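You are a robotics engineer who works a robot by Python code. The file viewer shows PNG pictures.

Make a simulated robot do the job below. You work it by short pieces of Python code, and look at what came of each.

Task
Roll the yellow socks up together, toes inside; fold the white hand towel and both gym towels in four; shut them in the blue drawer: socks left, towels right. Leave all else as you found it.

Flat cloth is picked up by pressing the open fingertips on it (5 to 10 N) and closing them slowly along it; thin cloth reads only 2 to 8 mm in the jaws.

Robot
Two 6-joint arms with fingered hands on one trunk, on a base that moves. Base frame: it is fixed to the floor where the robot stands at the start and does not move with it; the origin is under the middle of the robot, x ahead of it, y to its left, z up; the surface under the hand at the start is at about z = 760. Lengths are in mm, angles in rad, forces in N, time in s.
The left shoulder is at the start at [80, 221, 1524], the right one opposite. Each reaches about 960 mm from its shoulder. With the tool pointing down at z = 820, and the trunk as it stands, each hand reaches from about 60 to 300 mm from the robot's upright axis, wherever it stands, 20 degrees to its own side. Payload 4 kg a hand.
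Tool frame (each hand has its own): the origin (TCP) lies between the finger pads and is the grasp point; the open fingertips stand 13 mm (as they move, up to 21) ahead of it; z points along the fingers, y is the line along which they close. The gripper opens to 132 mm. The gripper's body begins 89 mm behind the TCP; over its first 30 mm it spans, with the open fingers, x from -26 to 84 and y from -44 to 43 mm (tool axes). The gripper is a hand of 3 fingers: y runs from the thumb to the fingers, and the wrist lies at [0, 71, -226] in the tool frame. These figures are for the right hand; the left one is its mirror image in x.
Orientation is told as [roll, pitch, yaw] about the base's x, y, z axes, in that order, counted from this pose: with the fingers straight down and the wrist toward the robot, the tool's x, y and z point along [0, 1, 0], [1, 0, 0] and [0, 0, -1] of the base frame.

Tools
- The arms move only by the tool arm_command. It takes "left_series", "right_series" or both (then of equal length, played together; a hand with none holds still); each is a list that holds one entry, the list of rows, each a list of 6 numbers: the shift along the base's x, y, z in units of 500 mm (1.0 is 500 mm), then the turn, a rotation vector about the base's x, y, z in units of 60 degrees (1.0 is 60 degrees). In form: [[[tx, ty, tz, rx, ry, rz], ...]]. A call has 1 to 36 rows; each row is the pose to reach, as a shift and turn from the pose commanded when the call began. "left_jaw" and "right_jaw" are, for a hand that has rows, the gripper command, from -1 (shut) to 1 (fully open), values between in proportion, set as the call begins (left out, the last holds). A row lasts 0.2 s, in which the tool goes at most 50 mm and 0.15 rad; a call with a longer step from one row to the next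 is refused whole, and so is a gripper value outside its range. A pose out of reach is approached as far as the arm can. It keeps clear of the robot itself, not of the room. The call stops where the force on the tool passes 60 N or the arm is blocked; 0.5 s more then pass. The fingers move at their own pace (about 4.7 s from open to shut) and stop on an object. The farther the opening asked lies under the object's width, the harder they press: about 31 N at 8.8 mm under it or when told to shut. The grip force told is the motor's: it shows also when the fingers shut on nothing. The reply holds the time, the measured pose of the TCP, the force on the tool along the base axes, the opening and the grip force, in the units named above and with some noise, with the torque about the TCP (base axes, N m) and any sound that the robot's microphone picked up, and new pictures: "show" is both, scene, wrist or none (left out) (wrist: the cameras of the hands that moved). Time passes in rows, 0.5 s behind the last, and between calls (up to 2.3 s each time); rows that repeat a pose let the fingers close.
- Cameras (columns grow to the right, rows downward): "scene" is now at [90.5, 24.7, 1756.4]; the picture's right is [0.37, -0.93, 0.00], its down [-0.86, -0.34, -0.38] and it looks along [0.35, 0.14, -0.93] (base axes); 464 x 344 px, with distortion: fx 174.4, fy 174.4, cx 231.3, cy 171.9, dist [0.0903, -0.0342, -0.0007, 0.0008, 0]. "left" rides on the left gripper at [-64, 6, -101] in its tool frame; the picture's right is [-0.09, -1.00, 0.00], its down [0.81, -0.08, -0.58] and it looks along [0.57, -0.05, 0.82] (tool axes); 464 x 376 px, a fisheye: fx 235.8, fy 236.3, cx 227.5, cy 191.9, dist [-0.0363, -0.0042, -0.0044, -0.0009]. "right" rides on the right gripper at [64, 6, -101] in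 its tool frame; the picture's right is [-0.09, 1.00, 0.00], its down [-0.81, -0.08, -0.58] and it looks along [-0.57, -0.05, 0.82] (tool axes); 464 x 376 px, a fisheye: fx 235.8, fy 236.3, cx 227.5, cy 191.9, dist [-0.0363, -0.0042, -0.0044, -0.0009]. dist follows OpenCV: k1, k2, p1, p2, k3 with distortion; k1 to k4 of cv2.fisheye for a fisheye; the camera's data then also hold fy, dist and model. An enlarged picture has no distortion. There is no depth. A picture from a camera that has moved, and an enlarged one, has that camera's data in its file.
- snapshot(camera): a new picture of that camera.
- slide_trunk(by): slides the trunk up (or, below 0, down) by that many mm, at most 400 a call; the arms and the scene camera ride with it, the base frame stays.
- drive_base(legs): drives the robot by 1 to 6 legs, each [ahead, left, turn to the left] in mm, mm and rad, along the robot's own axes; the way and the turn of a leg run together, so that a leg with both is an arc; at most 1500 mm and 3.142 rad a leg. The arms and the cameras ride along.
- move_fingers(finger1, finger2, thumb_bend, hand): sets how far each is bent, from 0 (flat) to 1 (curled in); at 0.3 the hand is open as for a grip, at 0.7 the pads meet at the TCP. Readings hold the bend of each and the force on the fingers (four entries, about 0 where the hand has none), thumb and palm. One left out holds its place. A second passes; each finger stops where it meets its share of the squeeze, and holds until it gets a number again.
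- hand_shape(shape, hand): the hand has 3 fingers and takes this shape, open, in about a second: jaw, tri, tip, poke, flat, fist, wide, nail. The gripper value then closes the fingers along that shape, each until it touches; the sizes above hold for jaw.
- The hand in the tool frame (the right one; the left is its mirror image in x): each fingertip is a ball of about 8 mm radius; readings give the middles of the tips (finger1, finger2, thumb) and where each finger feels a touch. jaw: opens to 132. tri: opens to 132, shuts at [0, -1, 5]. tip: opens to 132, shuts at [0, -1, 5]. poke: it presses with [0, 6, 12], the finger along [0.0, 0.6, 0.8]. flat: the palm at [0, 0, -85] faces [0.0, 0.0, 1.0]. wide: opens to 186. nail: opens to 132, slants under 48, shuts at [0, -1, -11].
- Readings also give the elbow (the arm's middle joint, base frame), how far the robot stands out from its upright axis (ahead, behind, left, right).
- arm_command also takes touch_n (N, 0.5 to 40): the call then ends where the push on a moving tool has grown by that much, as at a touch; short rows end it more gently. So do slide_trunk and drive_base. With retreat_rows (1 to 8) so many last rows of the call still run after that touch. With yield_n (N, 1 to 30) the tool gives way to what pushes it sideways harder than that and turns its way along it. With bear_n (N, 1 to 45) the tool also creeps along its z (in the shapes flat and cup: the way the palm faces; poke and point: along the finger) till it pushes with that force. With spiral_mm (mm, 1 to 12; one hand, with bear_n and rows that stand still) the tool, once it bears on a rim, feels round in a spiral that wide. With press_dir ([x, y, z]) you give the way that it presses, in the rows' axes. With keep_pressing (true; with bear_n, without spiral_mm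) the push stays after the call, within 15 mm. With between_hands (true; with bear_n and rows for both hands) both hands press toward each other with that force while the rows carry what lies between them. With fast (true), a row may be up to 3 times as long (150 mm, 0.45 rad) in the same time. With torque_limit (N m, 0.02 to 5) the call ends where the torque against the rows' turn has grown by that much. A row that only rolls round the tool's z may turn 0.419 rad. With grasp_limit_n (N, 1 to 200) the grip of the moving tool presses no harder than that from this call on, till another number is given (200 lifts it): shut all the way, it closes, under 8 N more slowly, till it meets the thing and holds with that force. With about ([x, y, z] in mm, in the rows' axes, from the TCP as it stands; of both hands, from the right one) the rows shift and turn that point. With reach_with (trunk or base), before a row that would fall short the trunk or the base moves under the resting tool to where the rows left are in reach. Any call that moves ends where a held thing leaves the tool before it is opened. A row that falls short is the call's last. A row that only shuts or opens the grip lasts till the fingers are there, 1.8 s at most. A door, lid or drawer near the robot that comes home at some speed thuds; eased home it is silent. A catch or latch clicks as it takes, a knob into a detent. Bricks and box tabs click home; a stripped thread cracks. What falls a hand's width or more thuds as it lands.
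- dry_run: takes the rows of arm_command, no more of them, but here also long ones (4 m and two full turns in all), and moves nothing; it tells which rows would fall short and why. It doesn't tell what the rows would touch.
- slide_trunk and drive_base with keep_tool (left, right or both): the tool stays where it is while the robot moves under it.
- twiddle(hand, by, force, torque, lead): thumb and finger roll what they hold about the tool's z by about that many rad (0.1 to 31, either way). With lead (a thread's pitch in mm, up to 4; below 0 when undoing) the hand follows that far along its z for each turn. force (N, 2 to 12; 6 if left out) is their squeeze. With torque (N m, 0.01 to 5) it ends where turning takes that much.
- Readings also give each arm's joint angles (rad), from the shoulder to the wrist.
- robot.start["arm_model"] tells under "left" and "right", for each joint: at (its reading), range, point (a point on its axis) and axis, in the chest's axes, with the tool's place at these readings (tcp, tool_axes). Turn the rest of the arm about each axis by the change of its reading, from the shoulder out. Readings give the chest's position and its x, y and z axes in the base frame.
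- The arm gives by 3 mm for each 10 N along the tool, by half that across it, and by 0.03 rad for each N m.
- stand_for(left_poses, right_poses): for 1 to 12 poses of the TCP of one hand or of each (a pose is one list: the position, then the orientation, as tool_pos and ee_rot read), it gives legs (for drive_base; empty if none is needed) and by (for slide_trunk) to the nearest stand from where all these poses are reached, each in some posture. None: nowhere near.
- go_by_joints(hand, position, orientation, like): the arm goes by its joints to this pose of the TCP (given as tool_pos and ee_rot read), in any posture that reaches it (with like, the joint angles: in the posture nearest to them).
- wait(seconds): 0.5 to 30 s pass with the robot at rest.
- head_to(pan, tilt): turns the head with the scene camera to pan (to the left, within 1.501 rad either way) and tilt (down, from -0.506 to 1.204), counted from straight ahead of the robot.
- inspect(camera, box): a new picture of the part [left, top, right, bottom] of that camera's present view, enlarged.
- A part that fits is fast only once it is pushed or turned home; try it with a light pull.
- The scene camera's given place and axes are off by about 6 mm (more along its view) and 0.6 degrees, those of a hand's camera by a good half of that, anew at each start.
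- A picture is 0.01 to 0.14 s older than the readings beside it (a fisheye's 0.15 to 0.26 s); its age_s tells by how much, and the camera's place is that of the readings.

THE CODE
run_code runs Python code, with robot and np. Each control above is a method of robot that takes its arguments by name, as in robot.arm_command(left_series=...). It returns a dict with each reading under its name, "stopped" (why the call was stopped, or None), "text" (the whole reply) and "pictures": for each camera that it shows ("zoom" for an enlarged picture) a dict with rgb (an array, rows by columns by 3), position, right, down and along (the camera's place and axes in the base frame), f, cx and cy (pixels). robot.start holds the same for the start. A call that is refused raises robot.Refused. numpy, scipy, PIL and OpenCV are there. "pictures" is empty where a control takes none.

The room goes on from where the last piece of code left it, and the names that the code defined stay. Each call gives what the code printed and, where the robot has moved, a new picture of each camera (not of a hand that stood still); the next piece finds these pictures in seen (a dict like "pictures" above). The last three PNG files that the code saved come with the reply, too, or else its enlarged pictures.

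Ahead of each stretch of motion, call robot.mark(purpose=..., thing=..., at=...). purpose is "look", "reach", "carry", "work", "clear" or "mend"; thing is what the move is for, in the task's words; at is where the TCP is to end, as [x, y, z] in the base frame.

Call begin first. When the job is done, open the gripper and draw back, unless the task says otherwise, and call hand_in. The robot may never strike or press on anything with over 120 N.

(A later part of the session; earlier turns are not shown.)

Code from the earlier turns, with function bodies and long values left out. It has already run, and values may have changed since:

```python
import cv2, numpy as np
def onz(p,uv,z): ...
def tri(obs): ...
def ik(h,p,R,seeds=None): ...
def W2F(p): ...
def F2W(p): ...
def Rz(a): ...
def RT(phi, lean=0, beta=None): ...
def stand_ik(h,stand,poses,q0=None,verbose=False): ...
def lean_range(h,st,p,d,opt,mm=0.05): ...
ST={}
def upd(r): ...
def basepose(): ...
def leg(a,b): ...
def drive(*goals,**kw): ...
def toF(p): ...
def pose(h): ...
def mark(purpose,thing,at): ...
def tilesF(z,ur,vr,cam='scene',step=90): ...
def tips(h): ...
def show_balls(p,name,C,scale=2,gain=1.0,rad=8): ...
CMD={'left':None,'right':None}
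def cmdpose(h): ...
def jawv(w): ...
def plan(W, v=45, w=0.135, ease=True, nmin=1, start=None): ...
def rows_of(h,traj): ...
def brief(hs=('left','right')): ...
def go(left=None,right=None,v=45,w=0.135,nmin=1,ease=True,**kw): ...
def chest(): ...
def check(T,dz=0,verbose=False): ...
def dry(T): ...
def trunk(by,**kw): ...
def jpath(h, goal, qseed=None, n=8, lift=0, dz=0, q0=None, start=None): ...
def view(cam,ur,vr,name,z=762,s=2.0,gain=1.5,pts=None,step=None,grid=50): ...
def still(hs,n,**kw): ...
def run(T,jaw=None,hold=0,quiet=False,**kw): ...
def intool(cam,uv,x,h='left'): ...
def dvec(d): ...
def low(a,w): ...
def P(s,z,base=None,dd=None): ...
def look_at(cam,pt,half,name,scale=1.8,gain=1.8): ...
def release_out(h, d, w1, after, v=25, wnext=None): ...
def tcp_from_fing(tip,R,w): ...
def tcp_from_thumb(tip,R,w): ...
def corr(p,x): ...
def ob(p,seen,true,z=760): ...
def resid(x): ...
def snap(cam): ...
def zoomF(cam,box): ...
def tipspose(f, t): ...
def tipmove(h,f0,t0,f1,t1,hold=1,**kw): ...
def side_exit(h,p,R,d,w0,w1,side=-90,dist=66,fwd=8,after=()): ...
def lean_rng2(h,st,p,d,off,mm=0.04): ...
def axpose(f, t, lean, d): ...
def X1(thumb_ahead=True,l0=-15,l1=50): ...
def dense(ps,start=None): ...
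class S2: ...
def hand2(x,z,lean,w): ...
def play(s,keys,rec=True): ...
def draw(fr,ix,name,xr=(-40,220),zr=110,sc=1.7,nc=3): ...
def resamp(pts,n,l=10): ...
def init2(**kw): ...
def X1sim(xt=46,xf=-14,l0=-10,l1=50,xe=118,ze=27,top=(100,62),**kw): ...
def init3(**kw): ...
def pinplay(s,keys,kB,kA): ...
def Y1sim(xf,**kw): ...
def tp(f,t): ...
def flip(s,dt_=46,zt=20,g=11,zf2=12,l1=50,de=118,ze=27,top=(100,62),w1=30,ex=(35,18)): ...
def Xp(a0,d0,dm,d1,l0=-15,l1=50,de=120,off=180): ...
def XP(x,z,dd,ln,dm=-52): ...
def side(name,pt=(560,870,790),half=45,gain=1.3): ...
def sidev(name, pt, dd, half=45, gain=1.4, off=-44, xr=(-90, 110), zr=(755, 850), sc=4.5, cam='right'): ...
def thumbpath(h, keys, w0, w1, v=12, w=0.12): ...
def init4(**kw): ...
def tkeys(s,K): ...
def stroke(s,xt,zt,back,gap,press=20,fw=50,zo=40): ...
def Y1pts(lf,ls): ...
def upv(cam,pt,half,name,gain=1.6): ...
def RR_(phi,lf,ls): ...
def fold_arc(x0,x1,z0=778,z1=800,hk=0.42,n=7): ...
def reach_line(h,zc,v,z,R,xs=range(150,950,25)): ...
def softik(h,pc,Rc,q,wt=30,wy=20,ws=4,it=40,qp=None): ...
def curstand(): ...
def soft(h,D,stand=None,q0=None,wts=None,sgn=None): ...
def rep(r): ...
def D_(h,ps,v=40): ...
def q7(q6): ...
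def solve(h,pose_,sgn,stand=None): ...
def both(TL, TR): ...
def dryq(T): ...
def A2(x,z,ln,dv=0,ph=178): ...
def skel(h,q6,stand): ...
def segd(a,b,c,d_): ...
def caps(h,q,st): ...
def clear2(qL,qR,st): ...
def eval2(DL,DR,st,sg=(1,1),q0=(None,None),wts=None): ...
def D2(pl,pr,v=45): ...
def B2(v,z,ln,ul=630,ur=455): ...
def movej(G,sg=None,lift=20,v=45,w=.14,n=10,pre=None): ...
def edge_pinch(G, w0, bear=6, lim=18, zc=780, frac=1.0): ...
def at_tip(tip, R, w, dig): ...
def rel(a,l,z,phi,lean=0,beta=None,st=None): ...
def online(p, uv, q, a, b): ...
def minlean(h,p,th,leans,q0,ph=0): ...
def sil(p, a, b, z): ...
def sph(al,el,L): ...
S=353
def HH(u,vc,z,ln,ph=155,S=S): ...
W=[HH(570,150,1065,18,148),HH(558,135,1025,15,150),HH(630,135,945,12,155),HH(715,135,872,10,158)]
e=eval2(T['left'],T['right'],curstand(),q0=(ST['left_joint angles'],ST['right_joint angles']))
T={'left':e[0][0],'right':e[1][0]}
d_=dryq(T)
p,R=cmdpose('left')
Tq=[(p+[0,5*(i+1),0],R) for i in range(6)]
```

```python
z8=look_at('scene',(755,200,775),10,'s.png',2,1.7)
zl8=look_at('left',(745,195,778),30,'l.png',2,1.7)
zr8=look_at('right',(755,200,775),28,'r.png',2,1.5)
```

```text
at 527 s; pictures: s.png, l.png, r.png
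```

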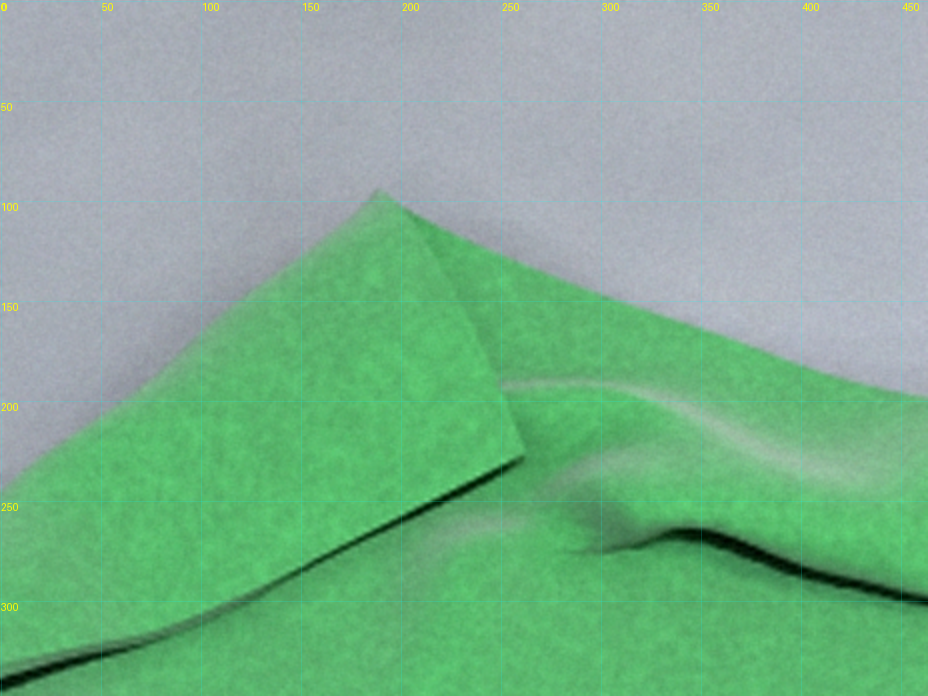

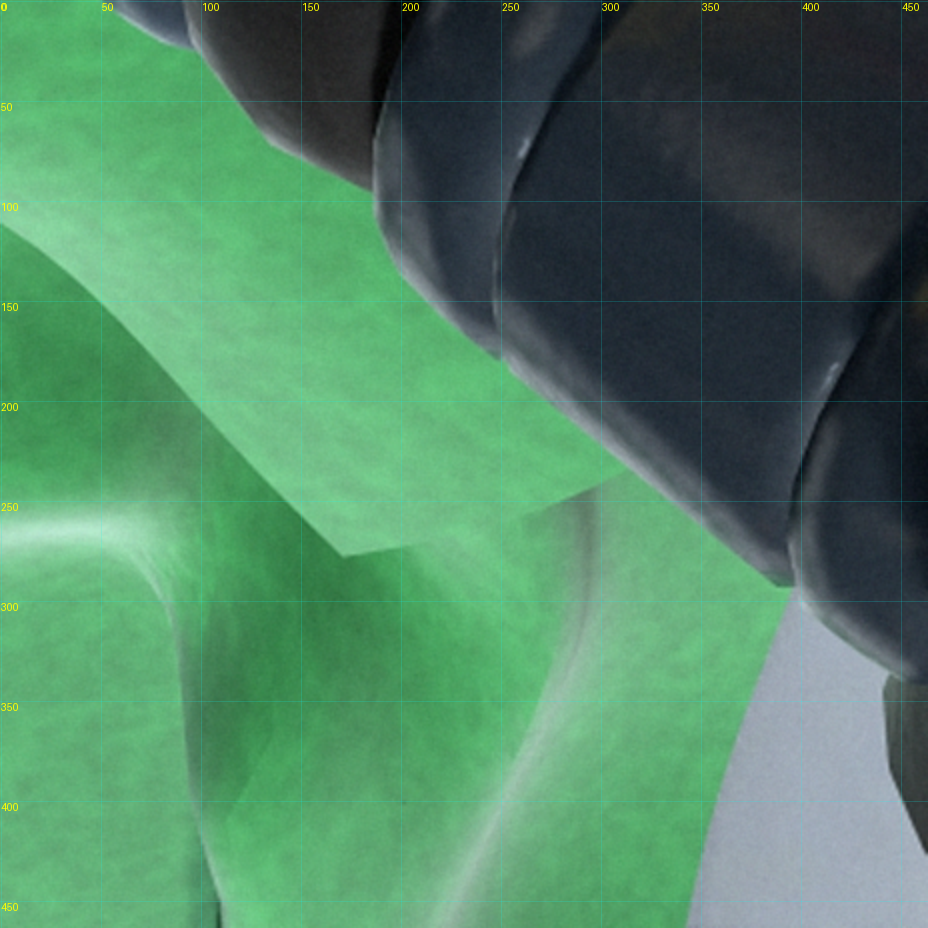

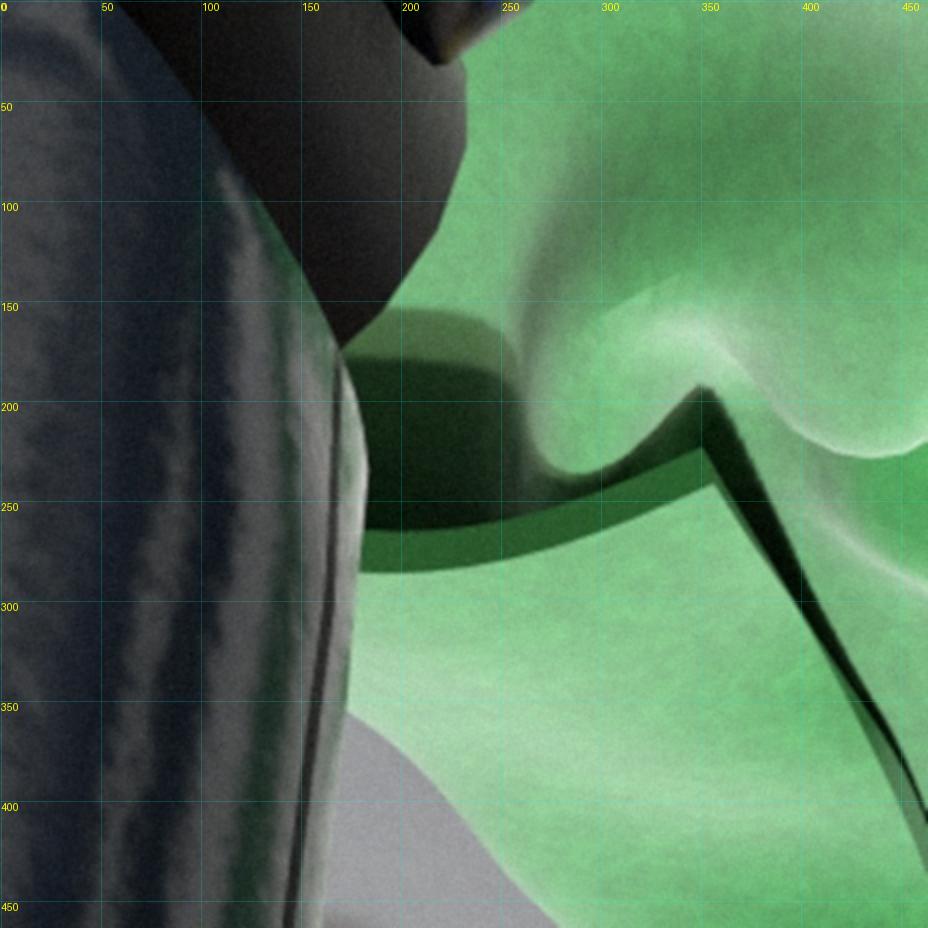

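```python
print('corner top',tri([(z8,(261,227)),(zl8,(171,277)),(zr8,(356,241))]),tri([(zl8,(171,277)),(zr8,(356,241))]))
for uv in ((300,266),(250,280),(190,286)): print('edge top',uv,online(zr8,uv,zl8,(171,277),(312,236)),online(zr8,uv,z8,(261,227),(225,140)))
print('ridge',online(zr8,(288,236),zl8,(290,260),(285,320)))
print('apex',onz(z8,(189,94),775),onz(z8,(189,94),780))
```

```text
corner top (array([732.46, 190.16, 778.28]), [2.0424122474099264, 1.9985851846586558, 0.280513488621776]) (array([733.23, 189.49, 779.14]), [0.8580893013665976, 0.858089301366863])
edge top (300, 266) [741.11 194.81 784.76] [741.21 195.87 784.09]
edge top (250, 280) [749.4  198.4  788.81] [749.53 199.61 788.07]
edge top (190, 286) [759.98 201.26 792.36] [760.36 203.84 790.8 ]
ridge [743.27 170.43 795.44]
apex [[801.27 220.35 775.  ]] [[797.32 220.29 780.  ]]
at 527 s; pictures: none, as the robot has not moved
```

```python
st=curstand(); Tq=np.array([764,215,777.])
for (u_,v_) in ((19,213),(140,130),(200,100),(240,80)):
  for dz in (0,-70):
    for ln,be in ((30,-75),(45,-75),(45,-110)):
        R=RT(105 if be==-75 else 100,ln,be); pz=at_tip(Tq,R,24,-1)
        e=eval2([pz]*3,[cmdpose('right')]*3,(u_,v_,0,st[3]+dz),q0=(ST['left_joint angles'],ST['right_joint angles']))
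        print((u_,v_,dz,ln,be),e[0][1][-1].round(),e[0][2][-1].round(),e[1][1][-1].round(),np.round(e[4:]),e[0][3][-1].round(2))
```

```text
(19, 213, 0, 30, -75) [27. 10.] 1.0 [0. 0.] [150. 335.] [-0.33  0.85  0.33  0.39 -0.69  1.72]
(19, 213, 0, 45, -75) [32. 24.] 1.0 [0. 0.] [132. 335.] [-0.39  0.84  0.33  0.2  -0.7   1.68]
(19, 213, 0, 45, -110) [10. 13.] 6.0 [0. 0.] [118. 335.] [-0.44  0.83  0.33 -0.05 -0.67  1.88]
(19, 213, -70, 30, -75) [15.  6.] 6.0 [ 0. -0.] [137. 343.] [-0.35  0.98  0.33  0.22 -0.99  1.97]
(19, 213, -70, 45, -75) [22. 19.] 0.0 [ 0. -0.] [111. 343.] [-0.41  0.97  0.33  0.06 -0.97  1.9 ]
(19, 213, -70, 45, -110) [3. 5.] 0.0 [ 0. -0.] [ 89. 343.] [-0.46  0.94  0.33 -0.18 -0.9   2.09]
(140, 130, 0, 30, -75) [0. 0.] 0.0 [ 0. -0.] [131. 247.] [-0.3   0.62  0.8   0.15 -1.33  2.1 ]
(140, 130, 0, 45, -75) [2. 2.] 0.0 [ 0. -0.] [ 87. 247.] [-0.38  0.84  0.33 -0.06 -1.2   2.21]
(140, 130, 0, 45, -110) [ 0. -0.] 0.0 [ 0. -0.] [ 72. 247.] [-0.44  0.39  1.09 -0.19 -1.18  2.1 ]
(140, 130, -70, 30, -75) [ 0. -0.] 0.0 [ 0. -0.] [131. 255.] [-0.29  0.58  1.07  0.15 -1.56  2.13]
(140, 130, -70, 45, -75) [0. 0.] 0.0 [ 0. -0.] [ 86. 255.] [-0.38  0.73  0.75 -0.07 -1.54  2.22]
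(140, 130, -70, 45, -110) [ 0. -0.] 0.0 [ 0. -0.] [ 72. 255.] [-0.44  0.38  1.33 -0.18 -1.39  2.05]
(200, 100, 0, 30, -75) [ 0. -0.] 0.0 [ 0. -1.] [132. 230.] [-0.27  0.38  1.19  0.15 -1.49  2.1 ]
(200, 100, 0, 45, -75) [0. 0.] 0.0 [ 0. -1.] [ 87. 230.] [-0.37  0.51  0.94 -0.07 -1.5   2.21]
(200, 100, 0, 45, -110) [ 0. -0.] 0.0 [ 0. -1.] [ 72. 230.] [-0.43  0.19  1.39 -0.18 -1.26  2.07]
(200, 100, -70, 30, -75) [ 0. -0.] 0.0 [ 0. -3.] [132. 233.] [-0.27  0.38  1.4   0.15 -1.69  2.13]
(200, 100, -70, 45, -75) [ 0. -0.] 0.0 [ 0. -3.] [ 86. 233.] [-0.37  0.48  1.19 -0.07 -1.72  2.19]
(200, 100, -70, 45, -110) [ 0. -0.] 0.0 [ 0. -3.] [ 73. 232.] [-0.43  0.19  1.59 -0.17 -1.47  2.04]
(240, 80, 0, 30, -75) [ 0. -0.] 0.0 [ 1. -4.] [134. 231.] [-0.26  0.25  1.38  0.15 -1.55  2.09]
(240, 80, 0, 45, -75) [ 0. -0.] 0.0 [ 1. -4.] [ 88. 231.] [-0.36  0.35  1.18 -0.07 -1.59  2.2 ]
(240, 80, 0, 45, -110) [ 0. -0.] 0.0 [ 1. -4.] [ 74. 224.] [-0.43  0.06  1.54 -0.18 -1.29  2.07]
(240, 80, -70, 30, -75) [ 0. -0.] 0.0 [ 1. -6.] [134. 229.] [-0.26  0.26  1.57  0.16 -1.75  2.12]
(240, 80, -70, 45, -75) [ 0. -0.] 0.0 [ 1. -6.] [ 88. 229.] [-0.36  0.34  1.4  -0.07 -1.8   2.18]
(240, 80, -70, 45, -110) [ 0. -0.] 0.0 [ 1. -6.] [ 74. 224.] [-0.43  0.07  1.74 -0.17 -1.49  2.03]
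at 527 s; pictures: none, as the robot has not moved
```

```python
mark('reach','green gym towel',(760,222,790))
r=drive((145,125,0),keep_tool='right'); CMD['left']=CMD['right']=None; brief()
RLg=RT(105,42,-75); wq=26
T0=np.array([771,187,778.])
Tl=plan({'left':[((800,205,850),RT(125,25,-100)),at_tip(T0+[2,-8,18],RLg,wq,-1),at_tip(T0+[0,0,2],RLg,wq,-1)]},v=28)['left']
e=eval2(Tl,[cmdpose('right')]*len(Tl),curstand(),q0=(ST['left_joint angles'],ST['right_joint angles'])); print(rep(e[0]),np.round(e[2:],1))
T={'left':e[0][0]}; d_=dryq(T); print(d_)
if 'every row' in d_[0]:
    r=run(T,jaw={'left':wq},grasp_limit_n=18)
    zl8=look_at('left',(765,200,780),70,'l.png',2,1.9)
    z8=look_at('scene',(755,200,775),12,'s.png',2,1.7)
    print(tips('left').round(1))
```

```text
drive [[126.3  -87.79   0.01]] stopped None -> [150.1 122.4  -0.1]
  left p [842.6 257.4 872. ] y [-0.91  0.39 -0.16] z [ 0.18 -0.   -0.98] F [-1.1 -0.5 -0.6] w 0.0 g 2.0 tipz [866.6 866.2 869.4] ff [0.1, 0.0, 0.0, 0.0, 0.0, 0.0] q [-0.12  0.36  1.4   0.2  -0.92  2.79]
  right p [717.6 -40.2 872. ] y [-0.91 -0.38 -0.16] z [ 0.17 -0.   -0.99] F [-0.4  0.6 -0.6] w 0.0 g 20.1 tipz [866.5 864.7 867.9] ff [0.0, 0.0, 0.0, 0.1, 0.0, 0.0] q [-0.08  0.03  1.85  0.22 -1.04  2.78]
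start dev [ 0. -0.] max tilt 1 yaw 1 end [1. 1.] perr 0.0 dq 0.24 [  1.3   0.   71.5 243.3]
['every row is in reach']
  left p [768.1 199.1 796.6] y [-0.19  0.73  0.66] z [-0.15  0.64 -0.75] F [-1.5  1.5 -0.8] w 27.2 g 0.0 tipz [806.3 806.5 779.2] ff [0.1, 0.1, 0.0, 0.1, 0.0, 0.0] q [-0.4   0.79  0.48 -0.02 -1.27  2.23]
[[775.3 220.1 806.3]
 [751.9 214.3 806.5]
 [771.5 185.5 779.2]]
at 534 s; pictures: scene, left, l.png, s.png
```

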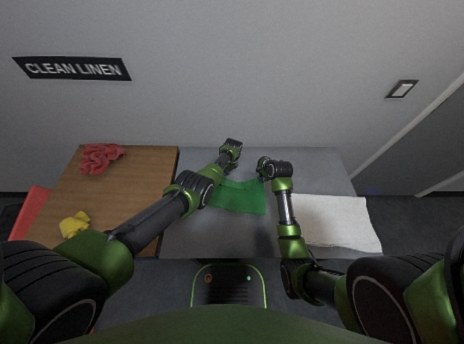

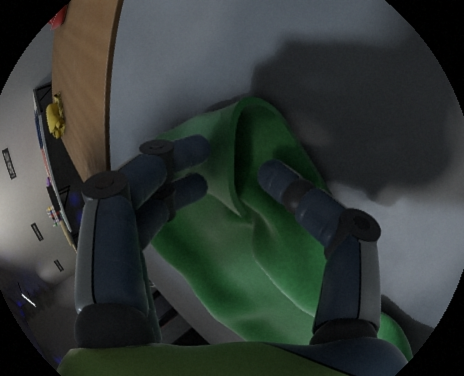

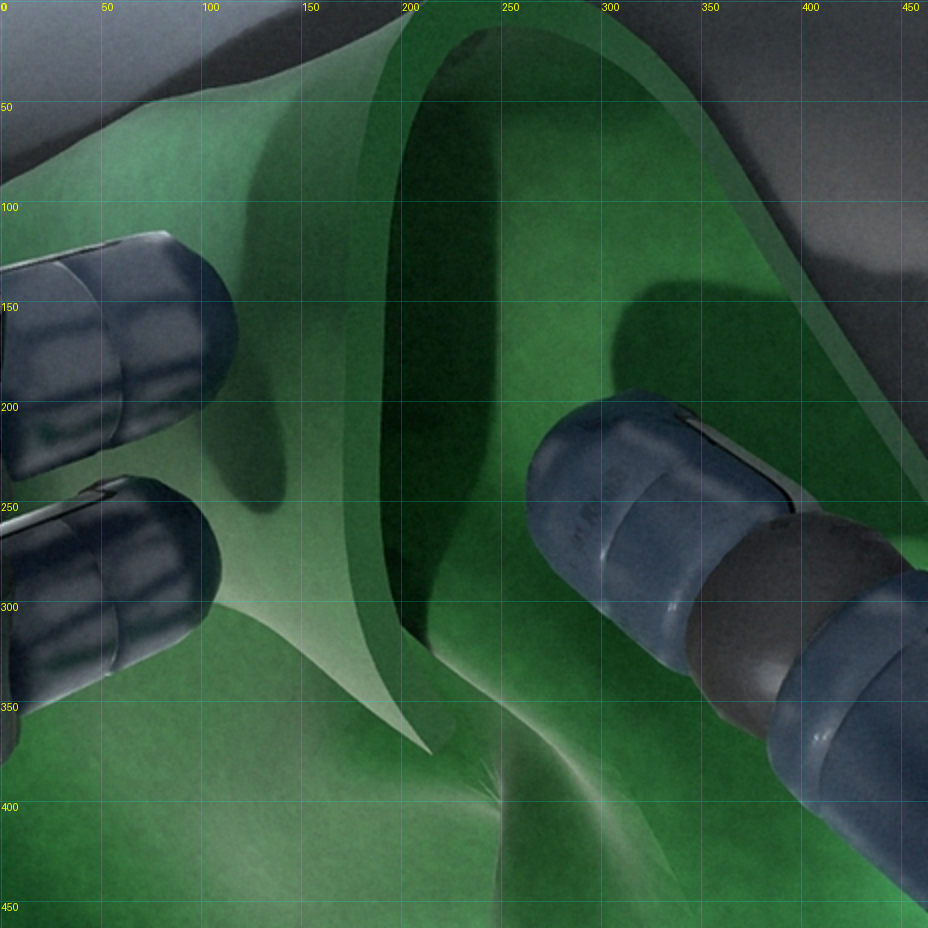

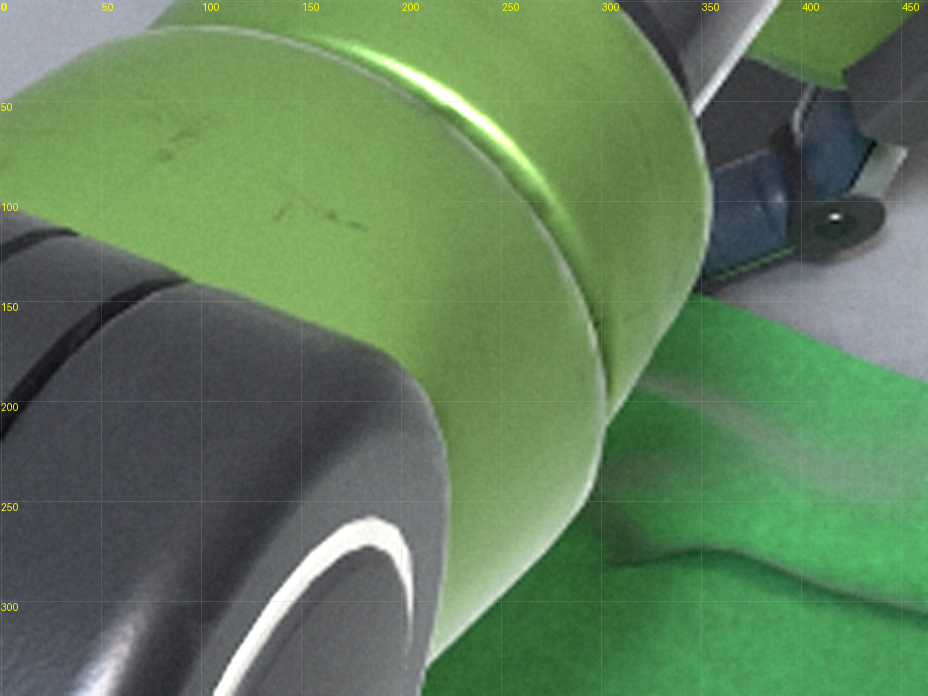

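```python
R=cmdpose('left')[1]
Ta=plan({'left':[at_tip((767,200,777),R,27,-1),at_tip((762,216,777.5),R,27,-1)]},v=10)['left']
r=run({'left':Ta},quiet=True)
zl8=look_at('left',pose('left')[0],70,'r.png',2,1.9)
Tb=[at_tip((762,216+0.5*i,777.5+0.9*i),R,max(0,27-5.6*i),-1) for i in range(1,7)]
r=run({'left':Tb},jaw={'left':0},grasp_limit_n=18)
zl8=look_at('left',pose('left')[0],70,'l.png',2,1.9)
```

```text
left p [761.3 221.6 791.1] y [-0.19  0.73  0.66] z [-0.15  0.64 -0.75] F [-2.1  1.6 -0.8] w 0.0 g 11.3 tipz [789.7 789.4 779.2] ff [0.1, 0.0, 0.1, 0.1, 0.0, 0.0] q [-0.37  0.7   0.64 -0.02 -1.33  2.2 ]
at 538 s; pictures: scene, left, r.png, l.png
```

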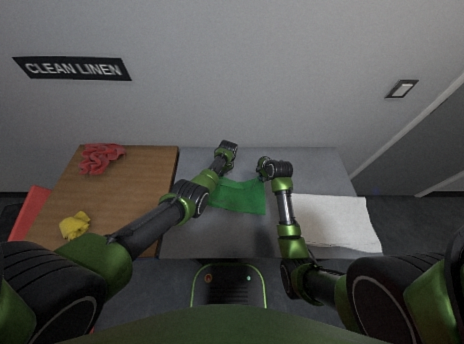

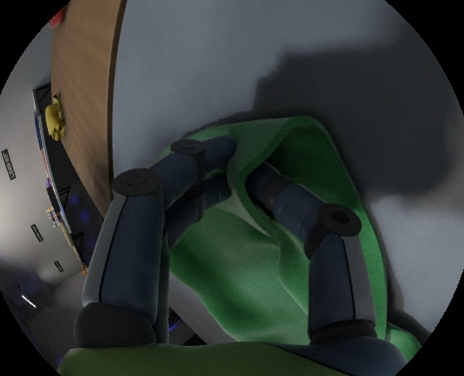

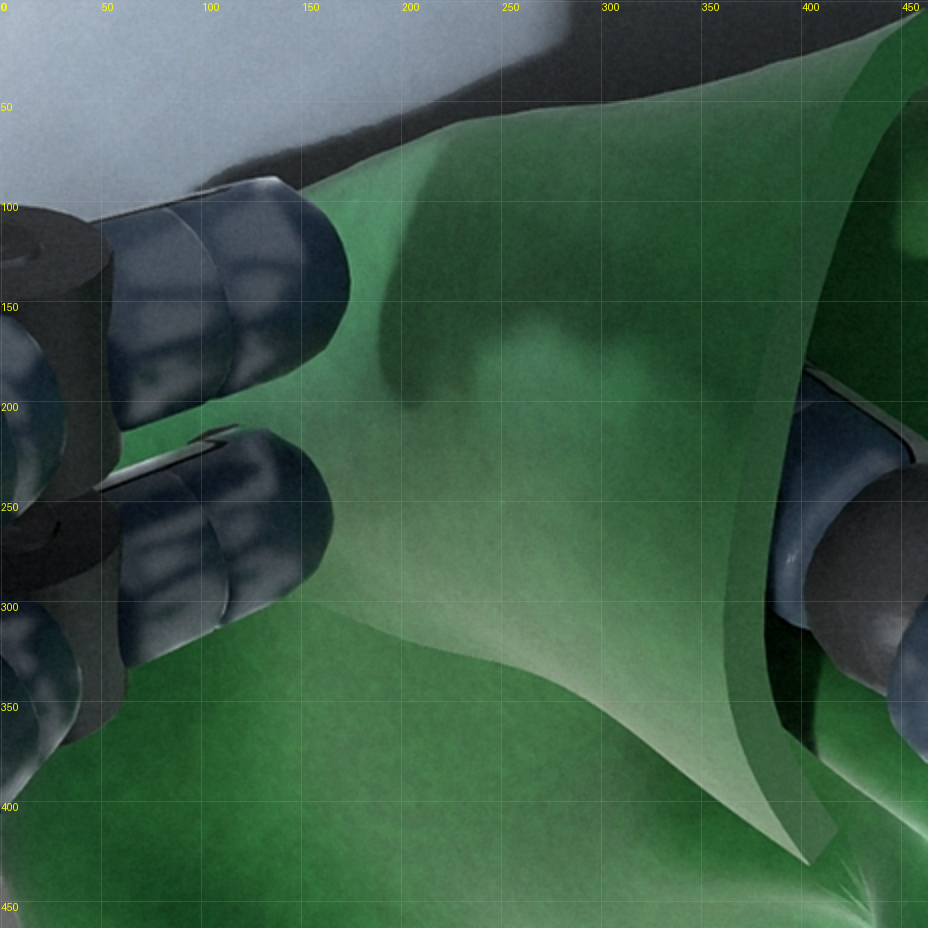

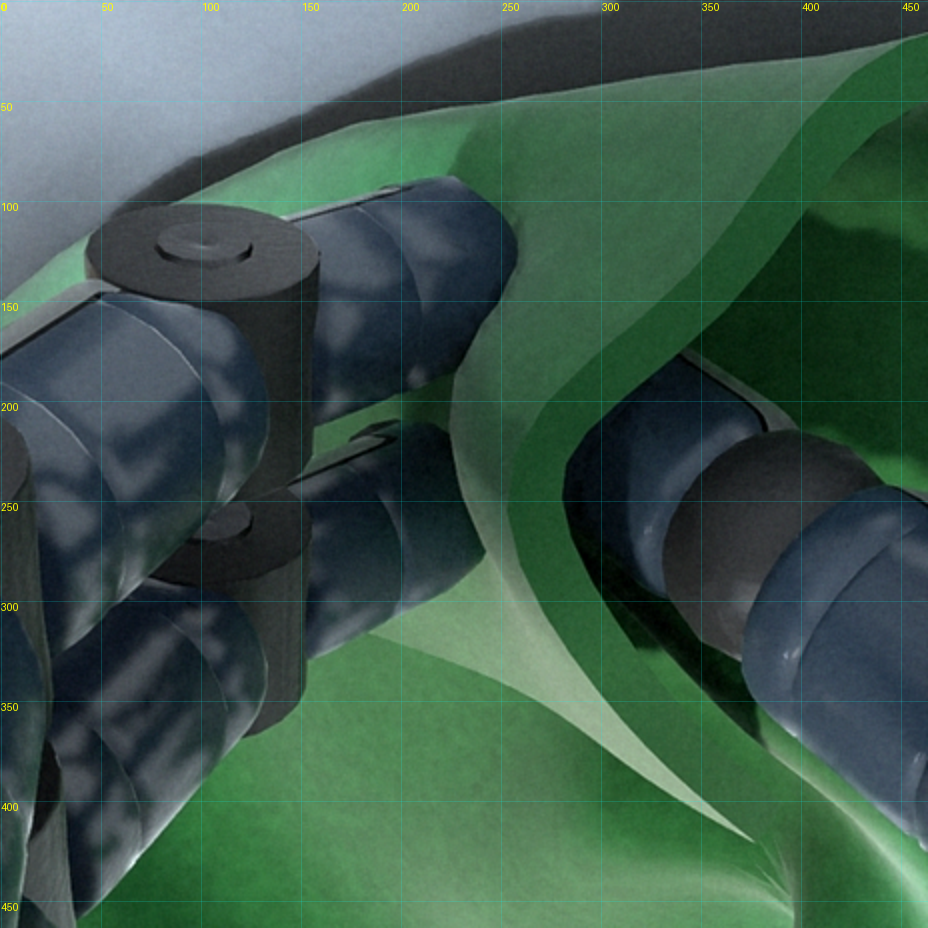

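```python
mark('work','green gym towel',(750,345,1045))
pR,RR0=cmdpose('right')
WL=[((770,235,850),RT(92,44,-88)),((765,300,960),RT(50,55,-130)),((750,345,1045),RT(8,68,188))]
WR=[((725,-42,895),RT(202,10,180)),((742,-47,975),RT(203,14,180)),((750,-50,1045),RT(203,18,180))]
T=plan({'left':WL,'right':WR},v=32)
e=eval2(T['left'],T['right'],curstand(),q0=(ST['left_joint angles'],ST['right_joint angles'])); print(rep(e[0]),'|',rep(e[1]),np.round(e[2:],1),e[0][3][-1].round(2))
T={'left':e[0][0],'right':e[1][0]}; d_=dryq(T); print(d_)
if 'every row' in d_[0]:
    r=run(T,grasp_limit_n=19)
    z8=look_at('scene',(750,150,930),75,'s.png',2.2,1.8)
```

```text
start dev [ 0. -0.] max tilt 1 yaw 1 end [ 0. -0.] perr 0.0 dq 0.17 | start dev [ 0. -0.] max tilt 0 yaw 0 end [ 0. -0.] perr 0.0 dq 0.03 [  0.8   0.   90.  239. ] [-0.07  0.02  2.2  -0.1  -1.74  0.18]
['every row is in reach']
  left p [ 750.1  345.7 1045.1] y [0.37 0.05 0.93] z [ 0.92  0.14 -0.37] F [-2.  -0.1 -2.5] w 0.0 g 19.0 tipz [1049.2 1049.2 1036.6] ff [0.1, 0.0, 0.0, 0.1, 0.0, 0.0] q [-0.08  0.02  2.21 -0.11 -1.75  0.18]
  right p [ 750.2  -49.7 1044.9] y [-0.88 -0.39 -0.28] z [ 0.31  0.   -0.95] F [-1.4  1.2 -1.3] w 0.0 g 19.6 tipz [1039.5 1036.6 1041.7] ff [0.1, 0.0, 0.1, 0.0, 0.0, 0.1] q [-0.04  0.21  2.12  0.22 -1.36  2.8 ]
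at 543 s; pictures: scene, right, left, s.png
```

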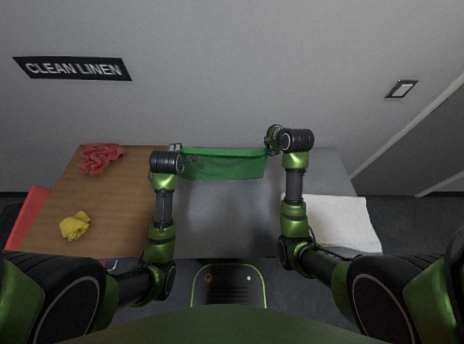

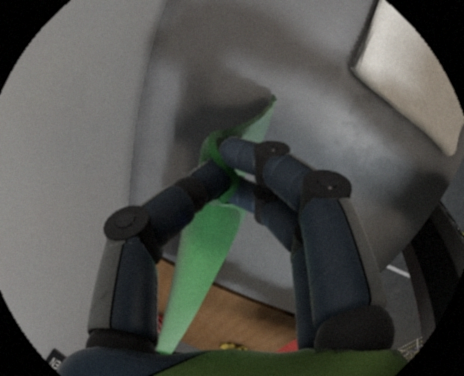

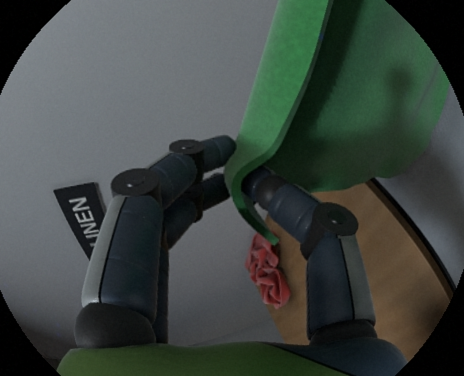

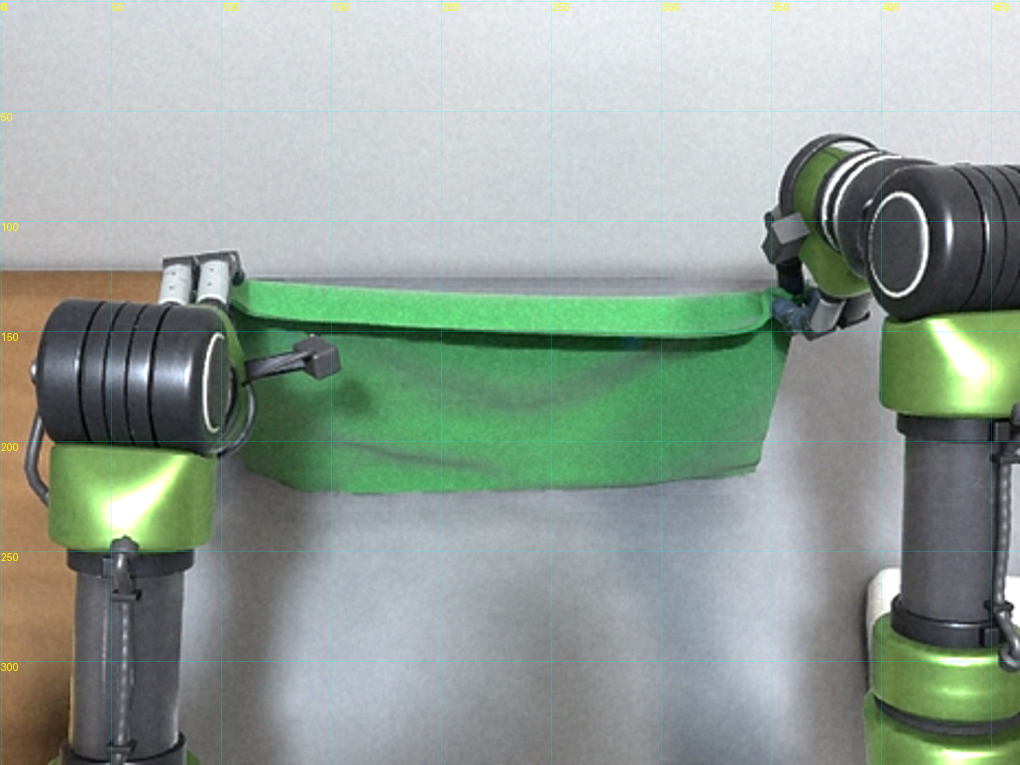

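```python
zl8=look_at('left',(760,300,820),100,'l.png',2,2.0)
zr8=look_at('right',(760,20,820),70,'r.png',2,2.0)
z9=look_at('scene',(750,280,830),28,'s.png',2,1.8)
```

```text
at 544 s; pictures: l.png, r.png, s.png
```

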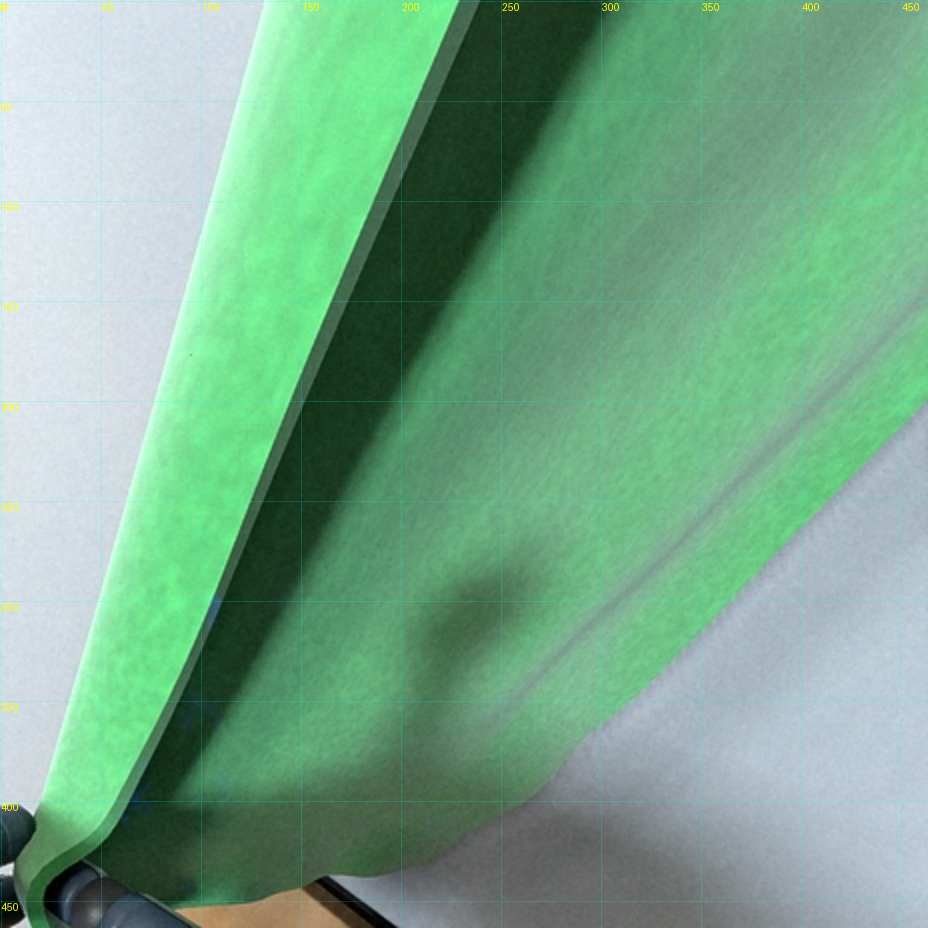

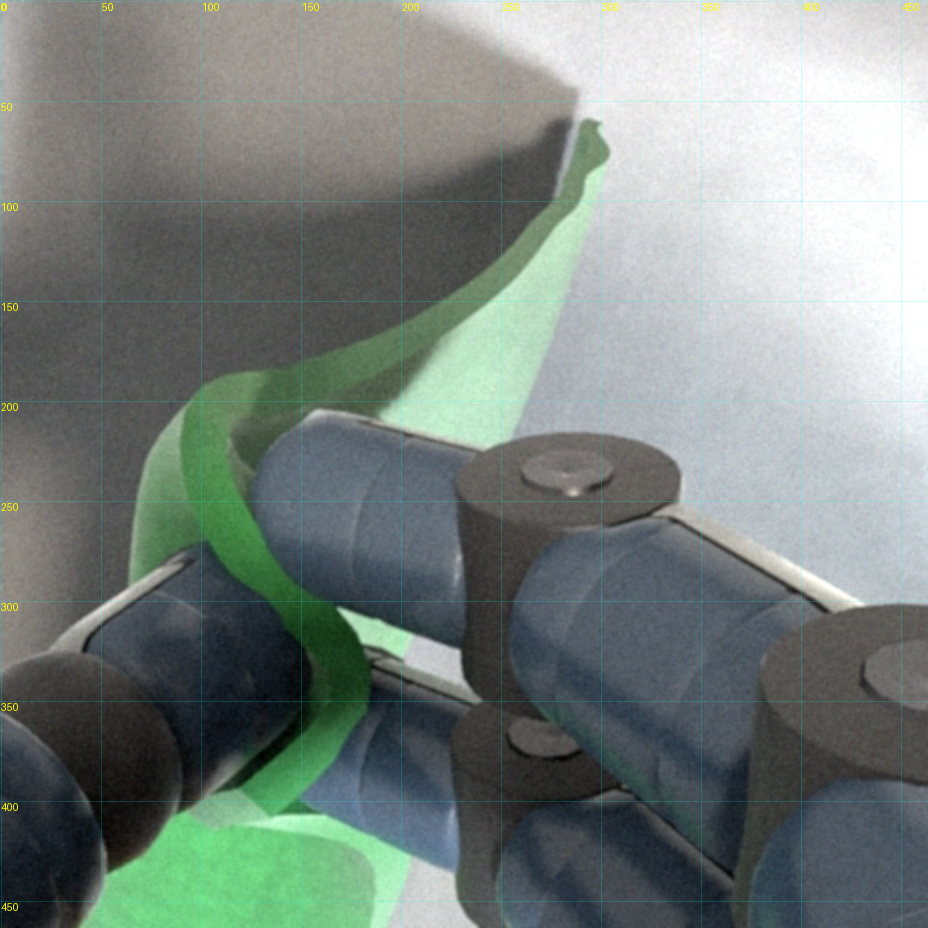

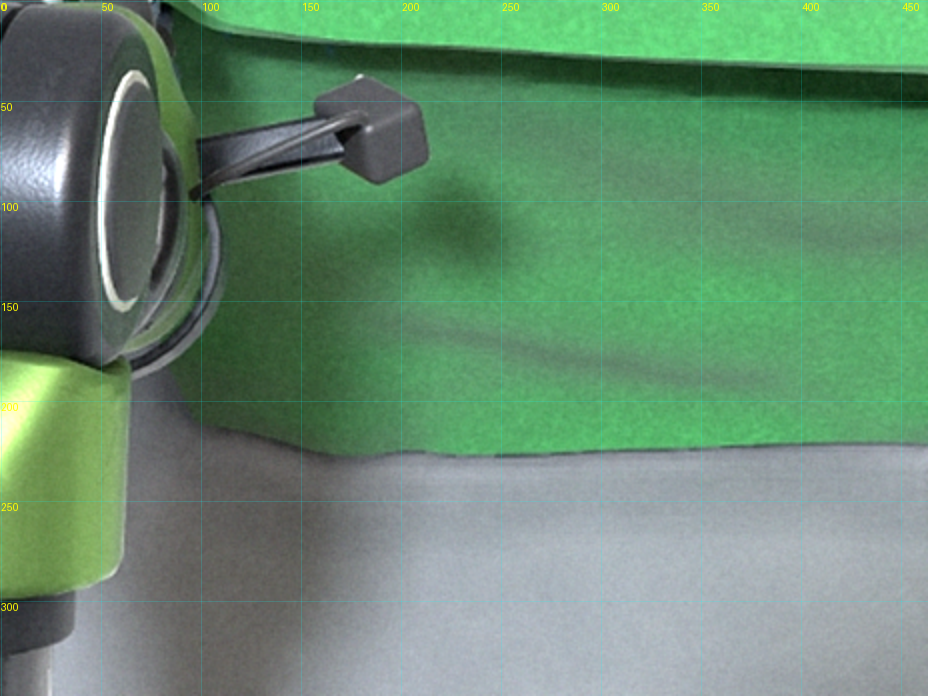

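```python
print('G3',tri([(z8,(343,214)),(zr8,(297,62))]))
for uv in ((100,212),(165,228),(300,226),(440,221)): print(uv,onz(z9,uv,761)[0].round(),online(z9,uv,zl8,(265,398),(464,200)).round())
print(online(z9,(100,212),zl8,(265,398),(200,436)).round())
print('flap edge',online(z9,(440,34),zl8,(236,0),(120,280)).round(),'crest',online(z8,(200,132),zl8,(132,0),(60,280)).round())
```

```text
G3 (array([763.85, -64.7 , 780.29]), [2.1083348761716443, 2.108334876171499])
(100, 212) [765. 391. 761.] [743. 379. 799.]
(165, 228) [751. 341. 761.] [756. 343. 753.]
(300, 226) [754. 241. 761.] [760. 243. 751.]
(440, 221) [758. 137. 761.] [761. 138. 756.]
[775. 396. 744.]
flap edge [ 724.  135. 1030.] crest [ 761.  197. 1028.]
at 544 s; pictures: none, as the robot has not moved
```

```python
pL,RL0=cmdpose('left'); pR,RR0=cmdpose('right')
T=plan({'left':[((752,352,1100),RT(8,78,188))],'right':[((750,-56,1102),RT(203,22,180))]},v=16)
e=eval2(T['left'],T['right'],curstand(),q0=(ST['left_joint angles'],ST['right_joint angles'])); print(rep(e[0]),'|',rep(e[1]),np.round(e[2:],1),e[0][3][-1].round(2))
T={'left':e[0][0],'right':e[1][0]}; d_=dryq(T); print(d_)
if 'every row' in d_[0]:
    r=run(T)
    z8=look_at('scene',(750,150,960),75,'s.png',2.2,1.8)
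    zl8=look_at('left',(760,300,880),100,'l.png',2,2.0)
```

```text
start dev [ 0. -0.] max tilt 2 yaw 6 end [ 2. -6.] perr 0.2 dq 0.09 | start dev [ 0. -0.] max tilt 0 yaw 0 end [0. 0.] perr 0.0 dq 0.02 [  6.4   0.2 258.1 236.3] [-0.14  0.03  2.27 -0.26 -1.67  0.27]
['every row is in reach']
  left p [ 751.8  351.2 1101. ] y [0.21 0.03 0.98] z [ 0.95  0.24 -0.21] F [-2.6 -2.4 -2.9] w 0.0 g 19.3 tipz [1105.4 1106.7 1093. ] ff [0.1, 0.0, 0.0, 0.0, 0.1, 0.0] q [-0.15  0.02  2.28 -0.26 -1.68  0.28]
  right p [ 749.7  -55.8 1101.9] y [-0.85 -0.4  -0.34] z [ 0.37  0.   -0.93] F [-0.7  4.8 -1.6] w 0.0 g 18.7 tipz [1096.7 1093.2 1099.1] ff [0.1, 0.1, 0.1, 0.0, 0.1, 0.0] q [-0.03  0.27  2.22  0.23 -1.44  2.81]
at 546 s; pictures: scene, right, left, s.png, l.png
```

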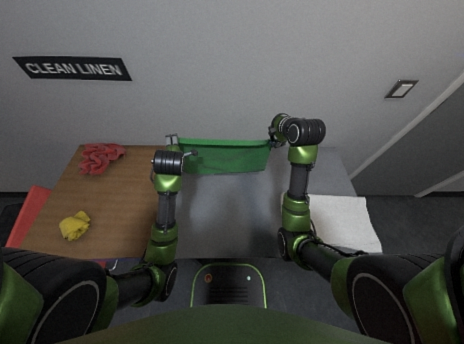

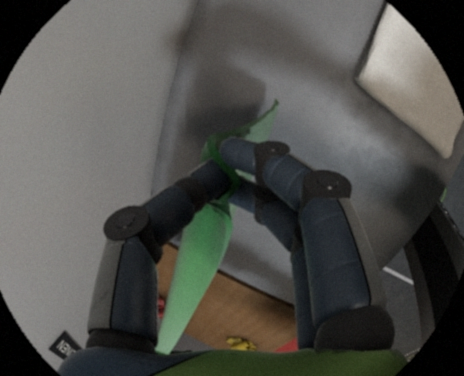

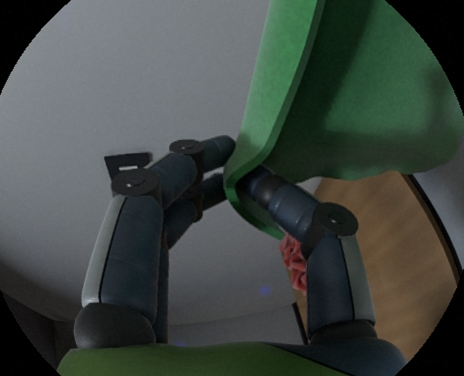

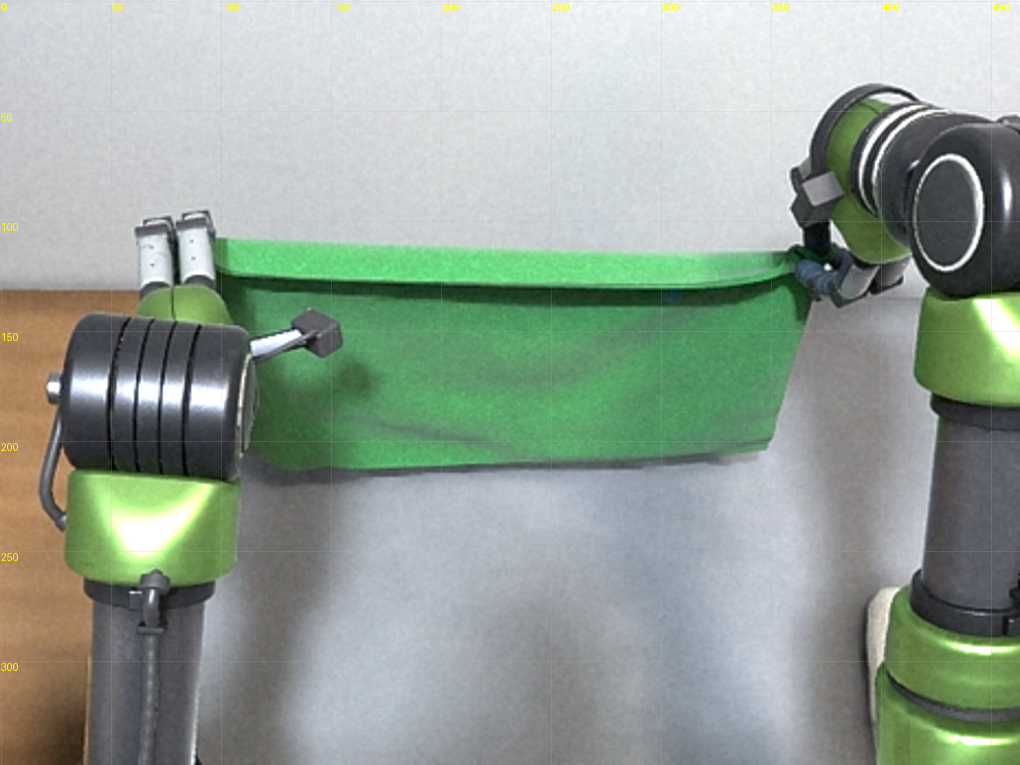

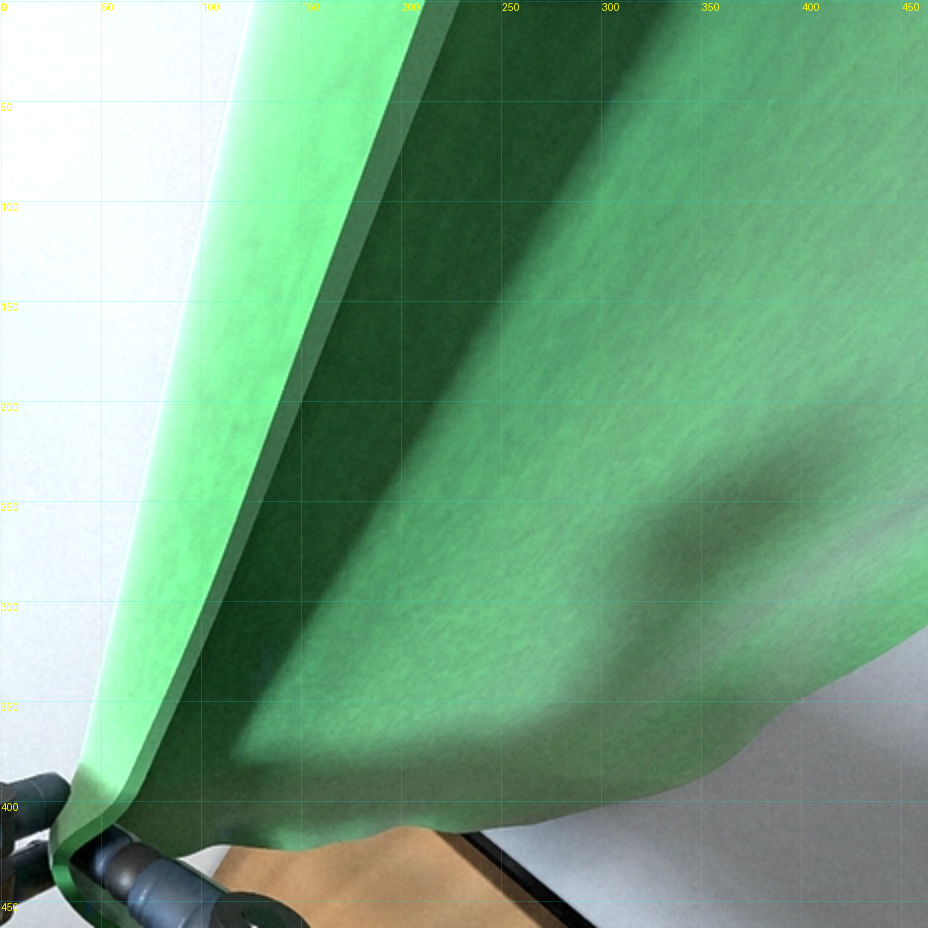

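```python
mark('work','green gym towel',(815,350,925))
r=drive((40,125,0)); CMD['left']=CMD['right']=None
pL,RL0=cmdpose('left'); pR,RR0=cmdpose('right'); print(pL,pR,basepose())
u0=(pL[0]+pR[0])/2; vL=pL[1]-1; vR=pR[1]+1
def HG(u,z,lnL,lnR): return (np.array([u-4,vL,z+3],float),RT(6,lnL,186)),(np.array([u,vR,z],float),RT(203,lnR,180))
W=[HG(u0+8,1068,74,18),HG(u0+55,1015,62,15),HG(u0+115,962,50,15),HG(u0+175,925,42,18)]
T=plan({'left':[w[0] for w in W],'right':[w[1] for w in W]},v=20)
e=eval2(T['left'],T['right'],curstand(),q0=(ST['left_joint angles'],ST['right_joint angles'])); print(rep(e[0]),'|',rep(e[1]),np.round(e[2:],1),e[0][3][-1].round(2),e[1][3][-1].round(2))
T={'left':e[0][0],'right':e[1][0]}; d_=dryq(T); print(d_)
if 'every row' in d_[0]:
    r=run(T)
    ps=view('scene',(560,940),(-130,460),'top.png',s=2.2,gain=1.6,z=765)
    zl8=look_at('left',(700,350,790),110,'l.png',2,2.0)
```

```text
drive [[-110.04    2.39    0.  ]] stopped None -> [ 34.6 125.2  -0.1]
[ 643.27  353.64 1100.51] [ 640.48  -54.26 1101.4 ] (np.float64(34.62419945408396), np.float64(125.1935494031694), np.float64(-0.0934810420495481))
start dev [ 0. -0.] max tilt 0 yaw 1 end [0. 0.] perr 0.0 dq 0.14 | start dev [ 0. -0.] max tilt 0 yaw 0 end [0. 0.] perr 0.0 dq 0.09 [  0.5   0.  263.4 236.6] [-0.01  0.64  1.13 -0.   -1.73  0.11] [-0.03  0.54  1.23  0.32 -0.82  2.62]
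['every row is in reach']
  left p [810.4 352.  928.5] y [0.74 0.08 0.67] z [ 0.67  0.07 -0.74] F [-1.3 -1.6 -1.6] w 0.0 g 19.2 tipz [928.7 928.7 921.2] ff [0.0, 0.0, 0.0, 0.1, 0.0, 0.0] q [-0.01  0.62  1.17 -0.01 -1.75  0.12]
  right p [815.5 -52.  925.7] y [-0.88 -0.39 -0.29] z [ 0.31  0.   -0.95] F [-1.   2.4 -1. ] w 0.0 g 19.1 tipz [920.3 917.4 922.5] ff [0.0, 0.0, 0.0, 0.0, 0.0, 0.1] q [-0.02  0.52  1.26  0.32 -0.83  2.62]
at 553 s; pictures: scene, right, left, top.png, l.png
```

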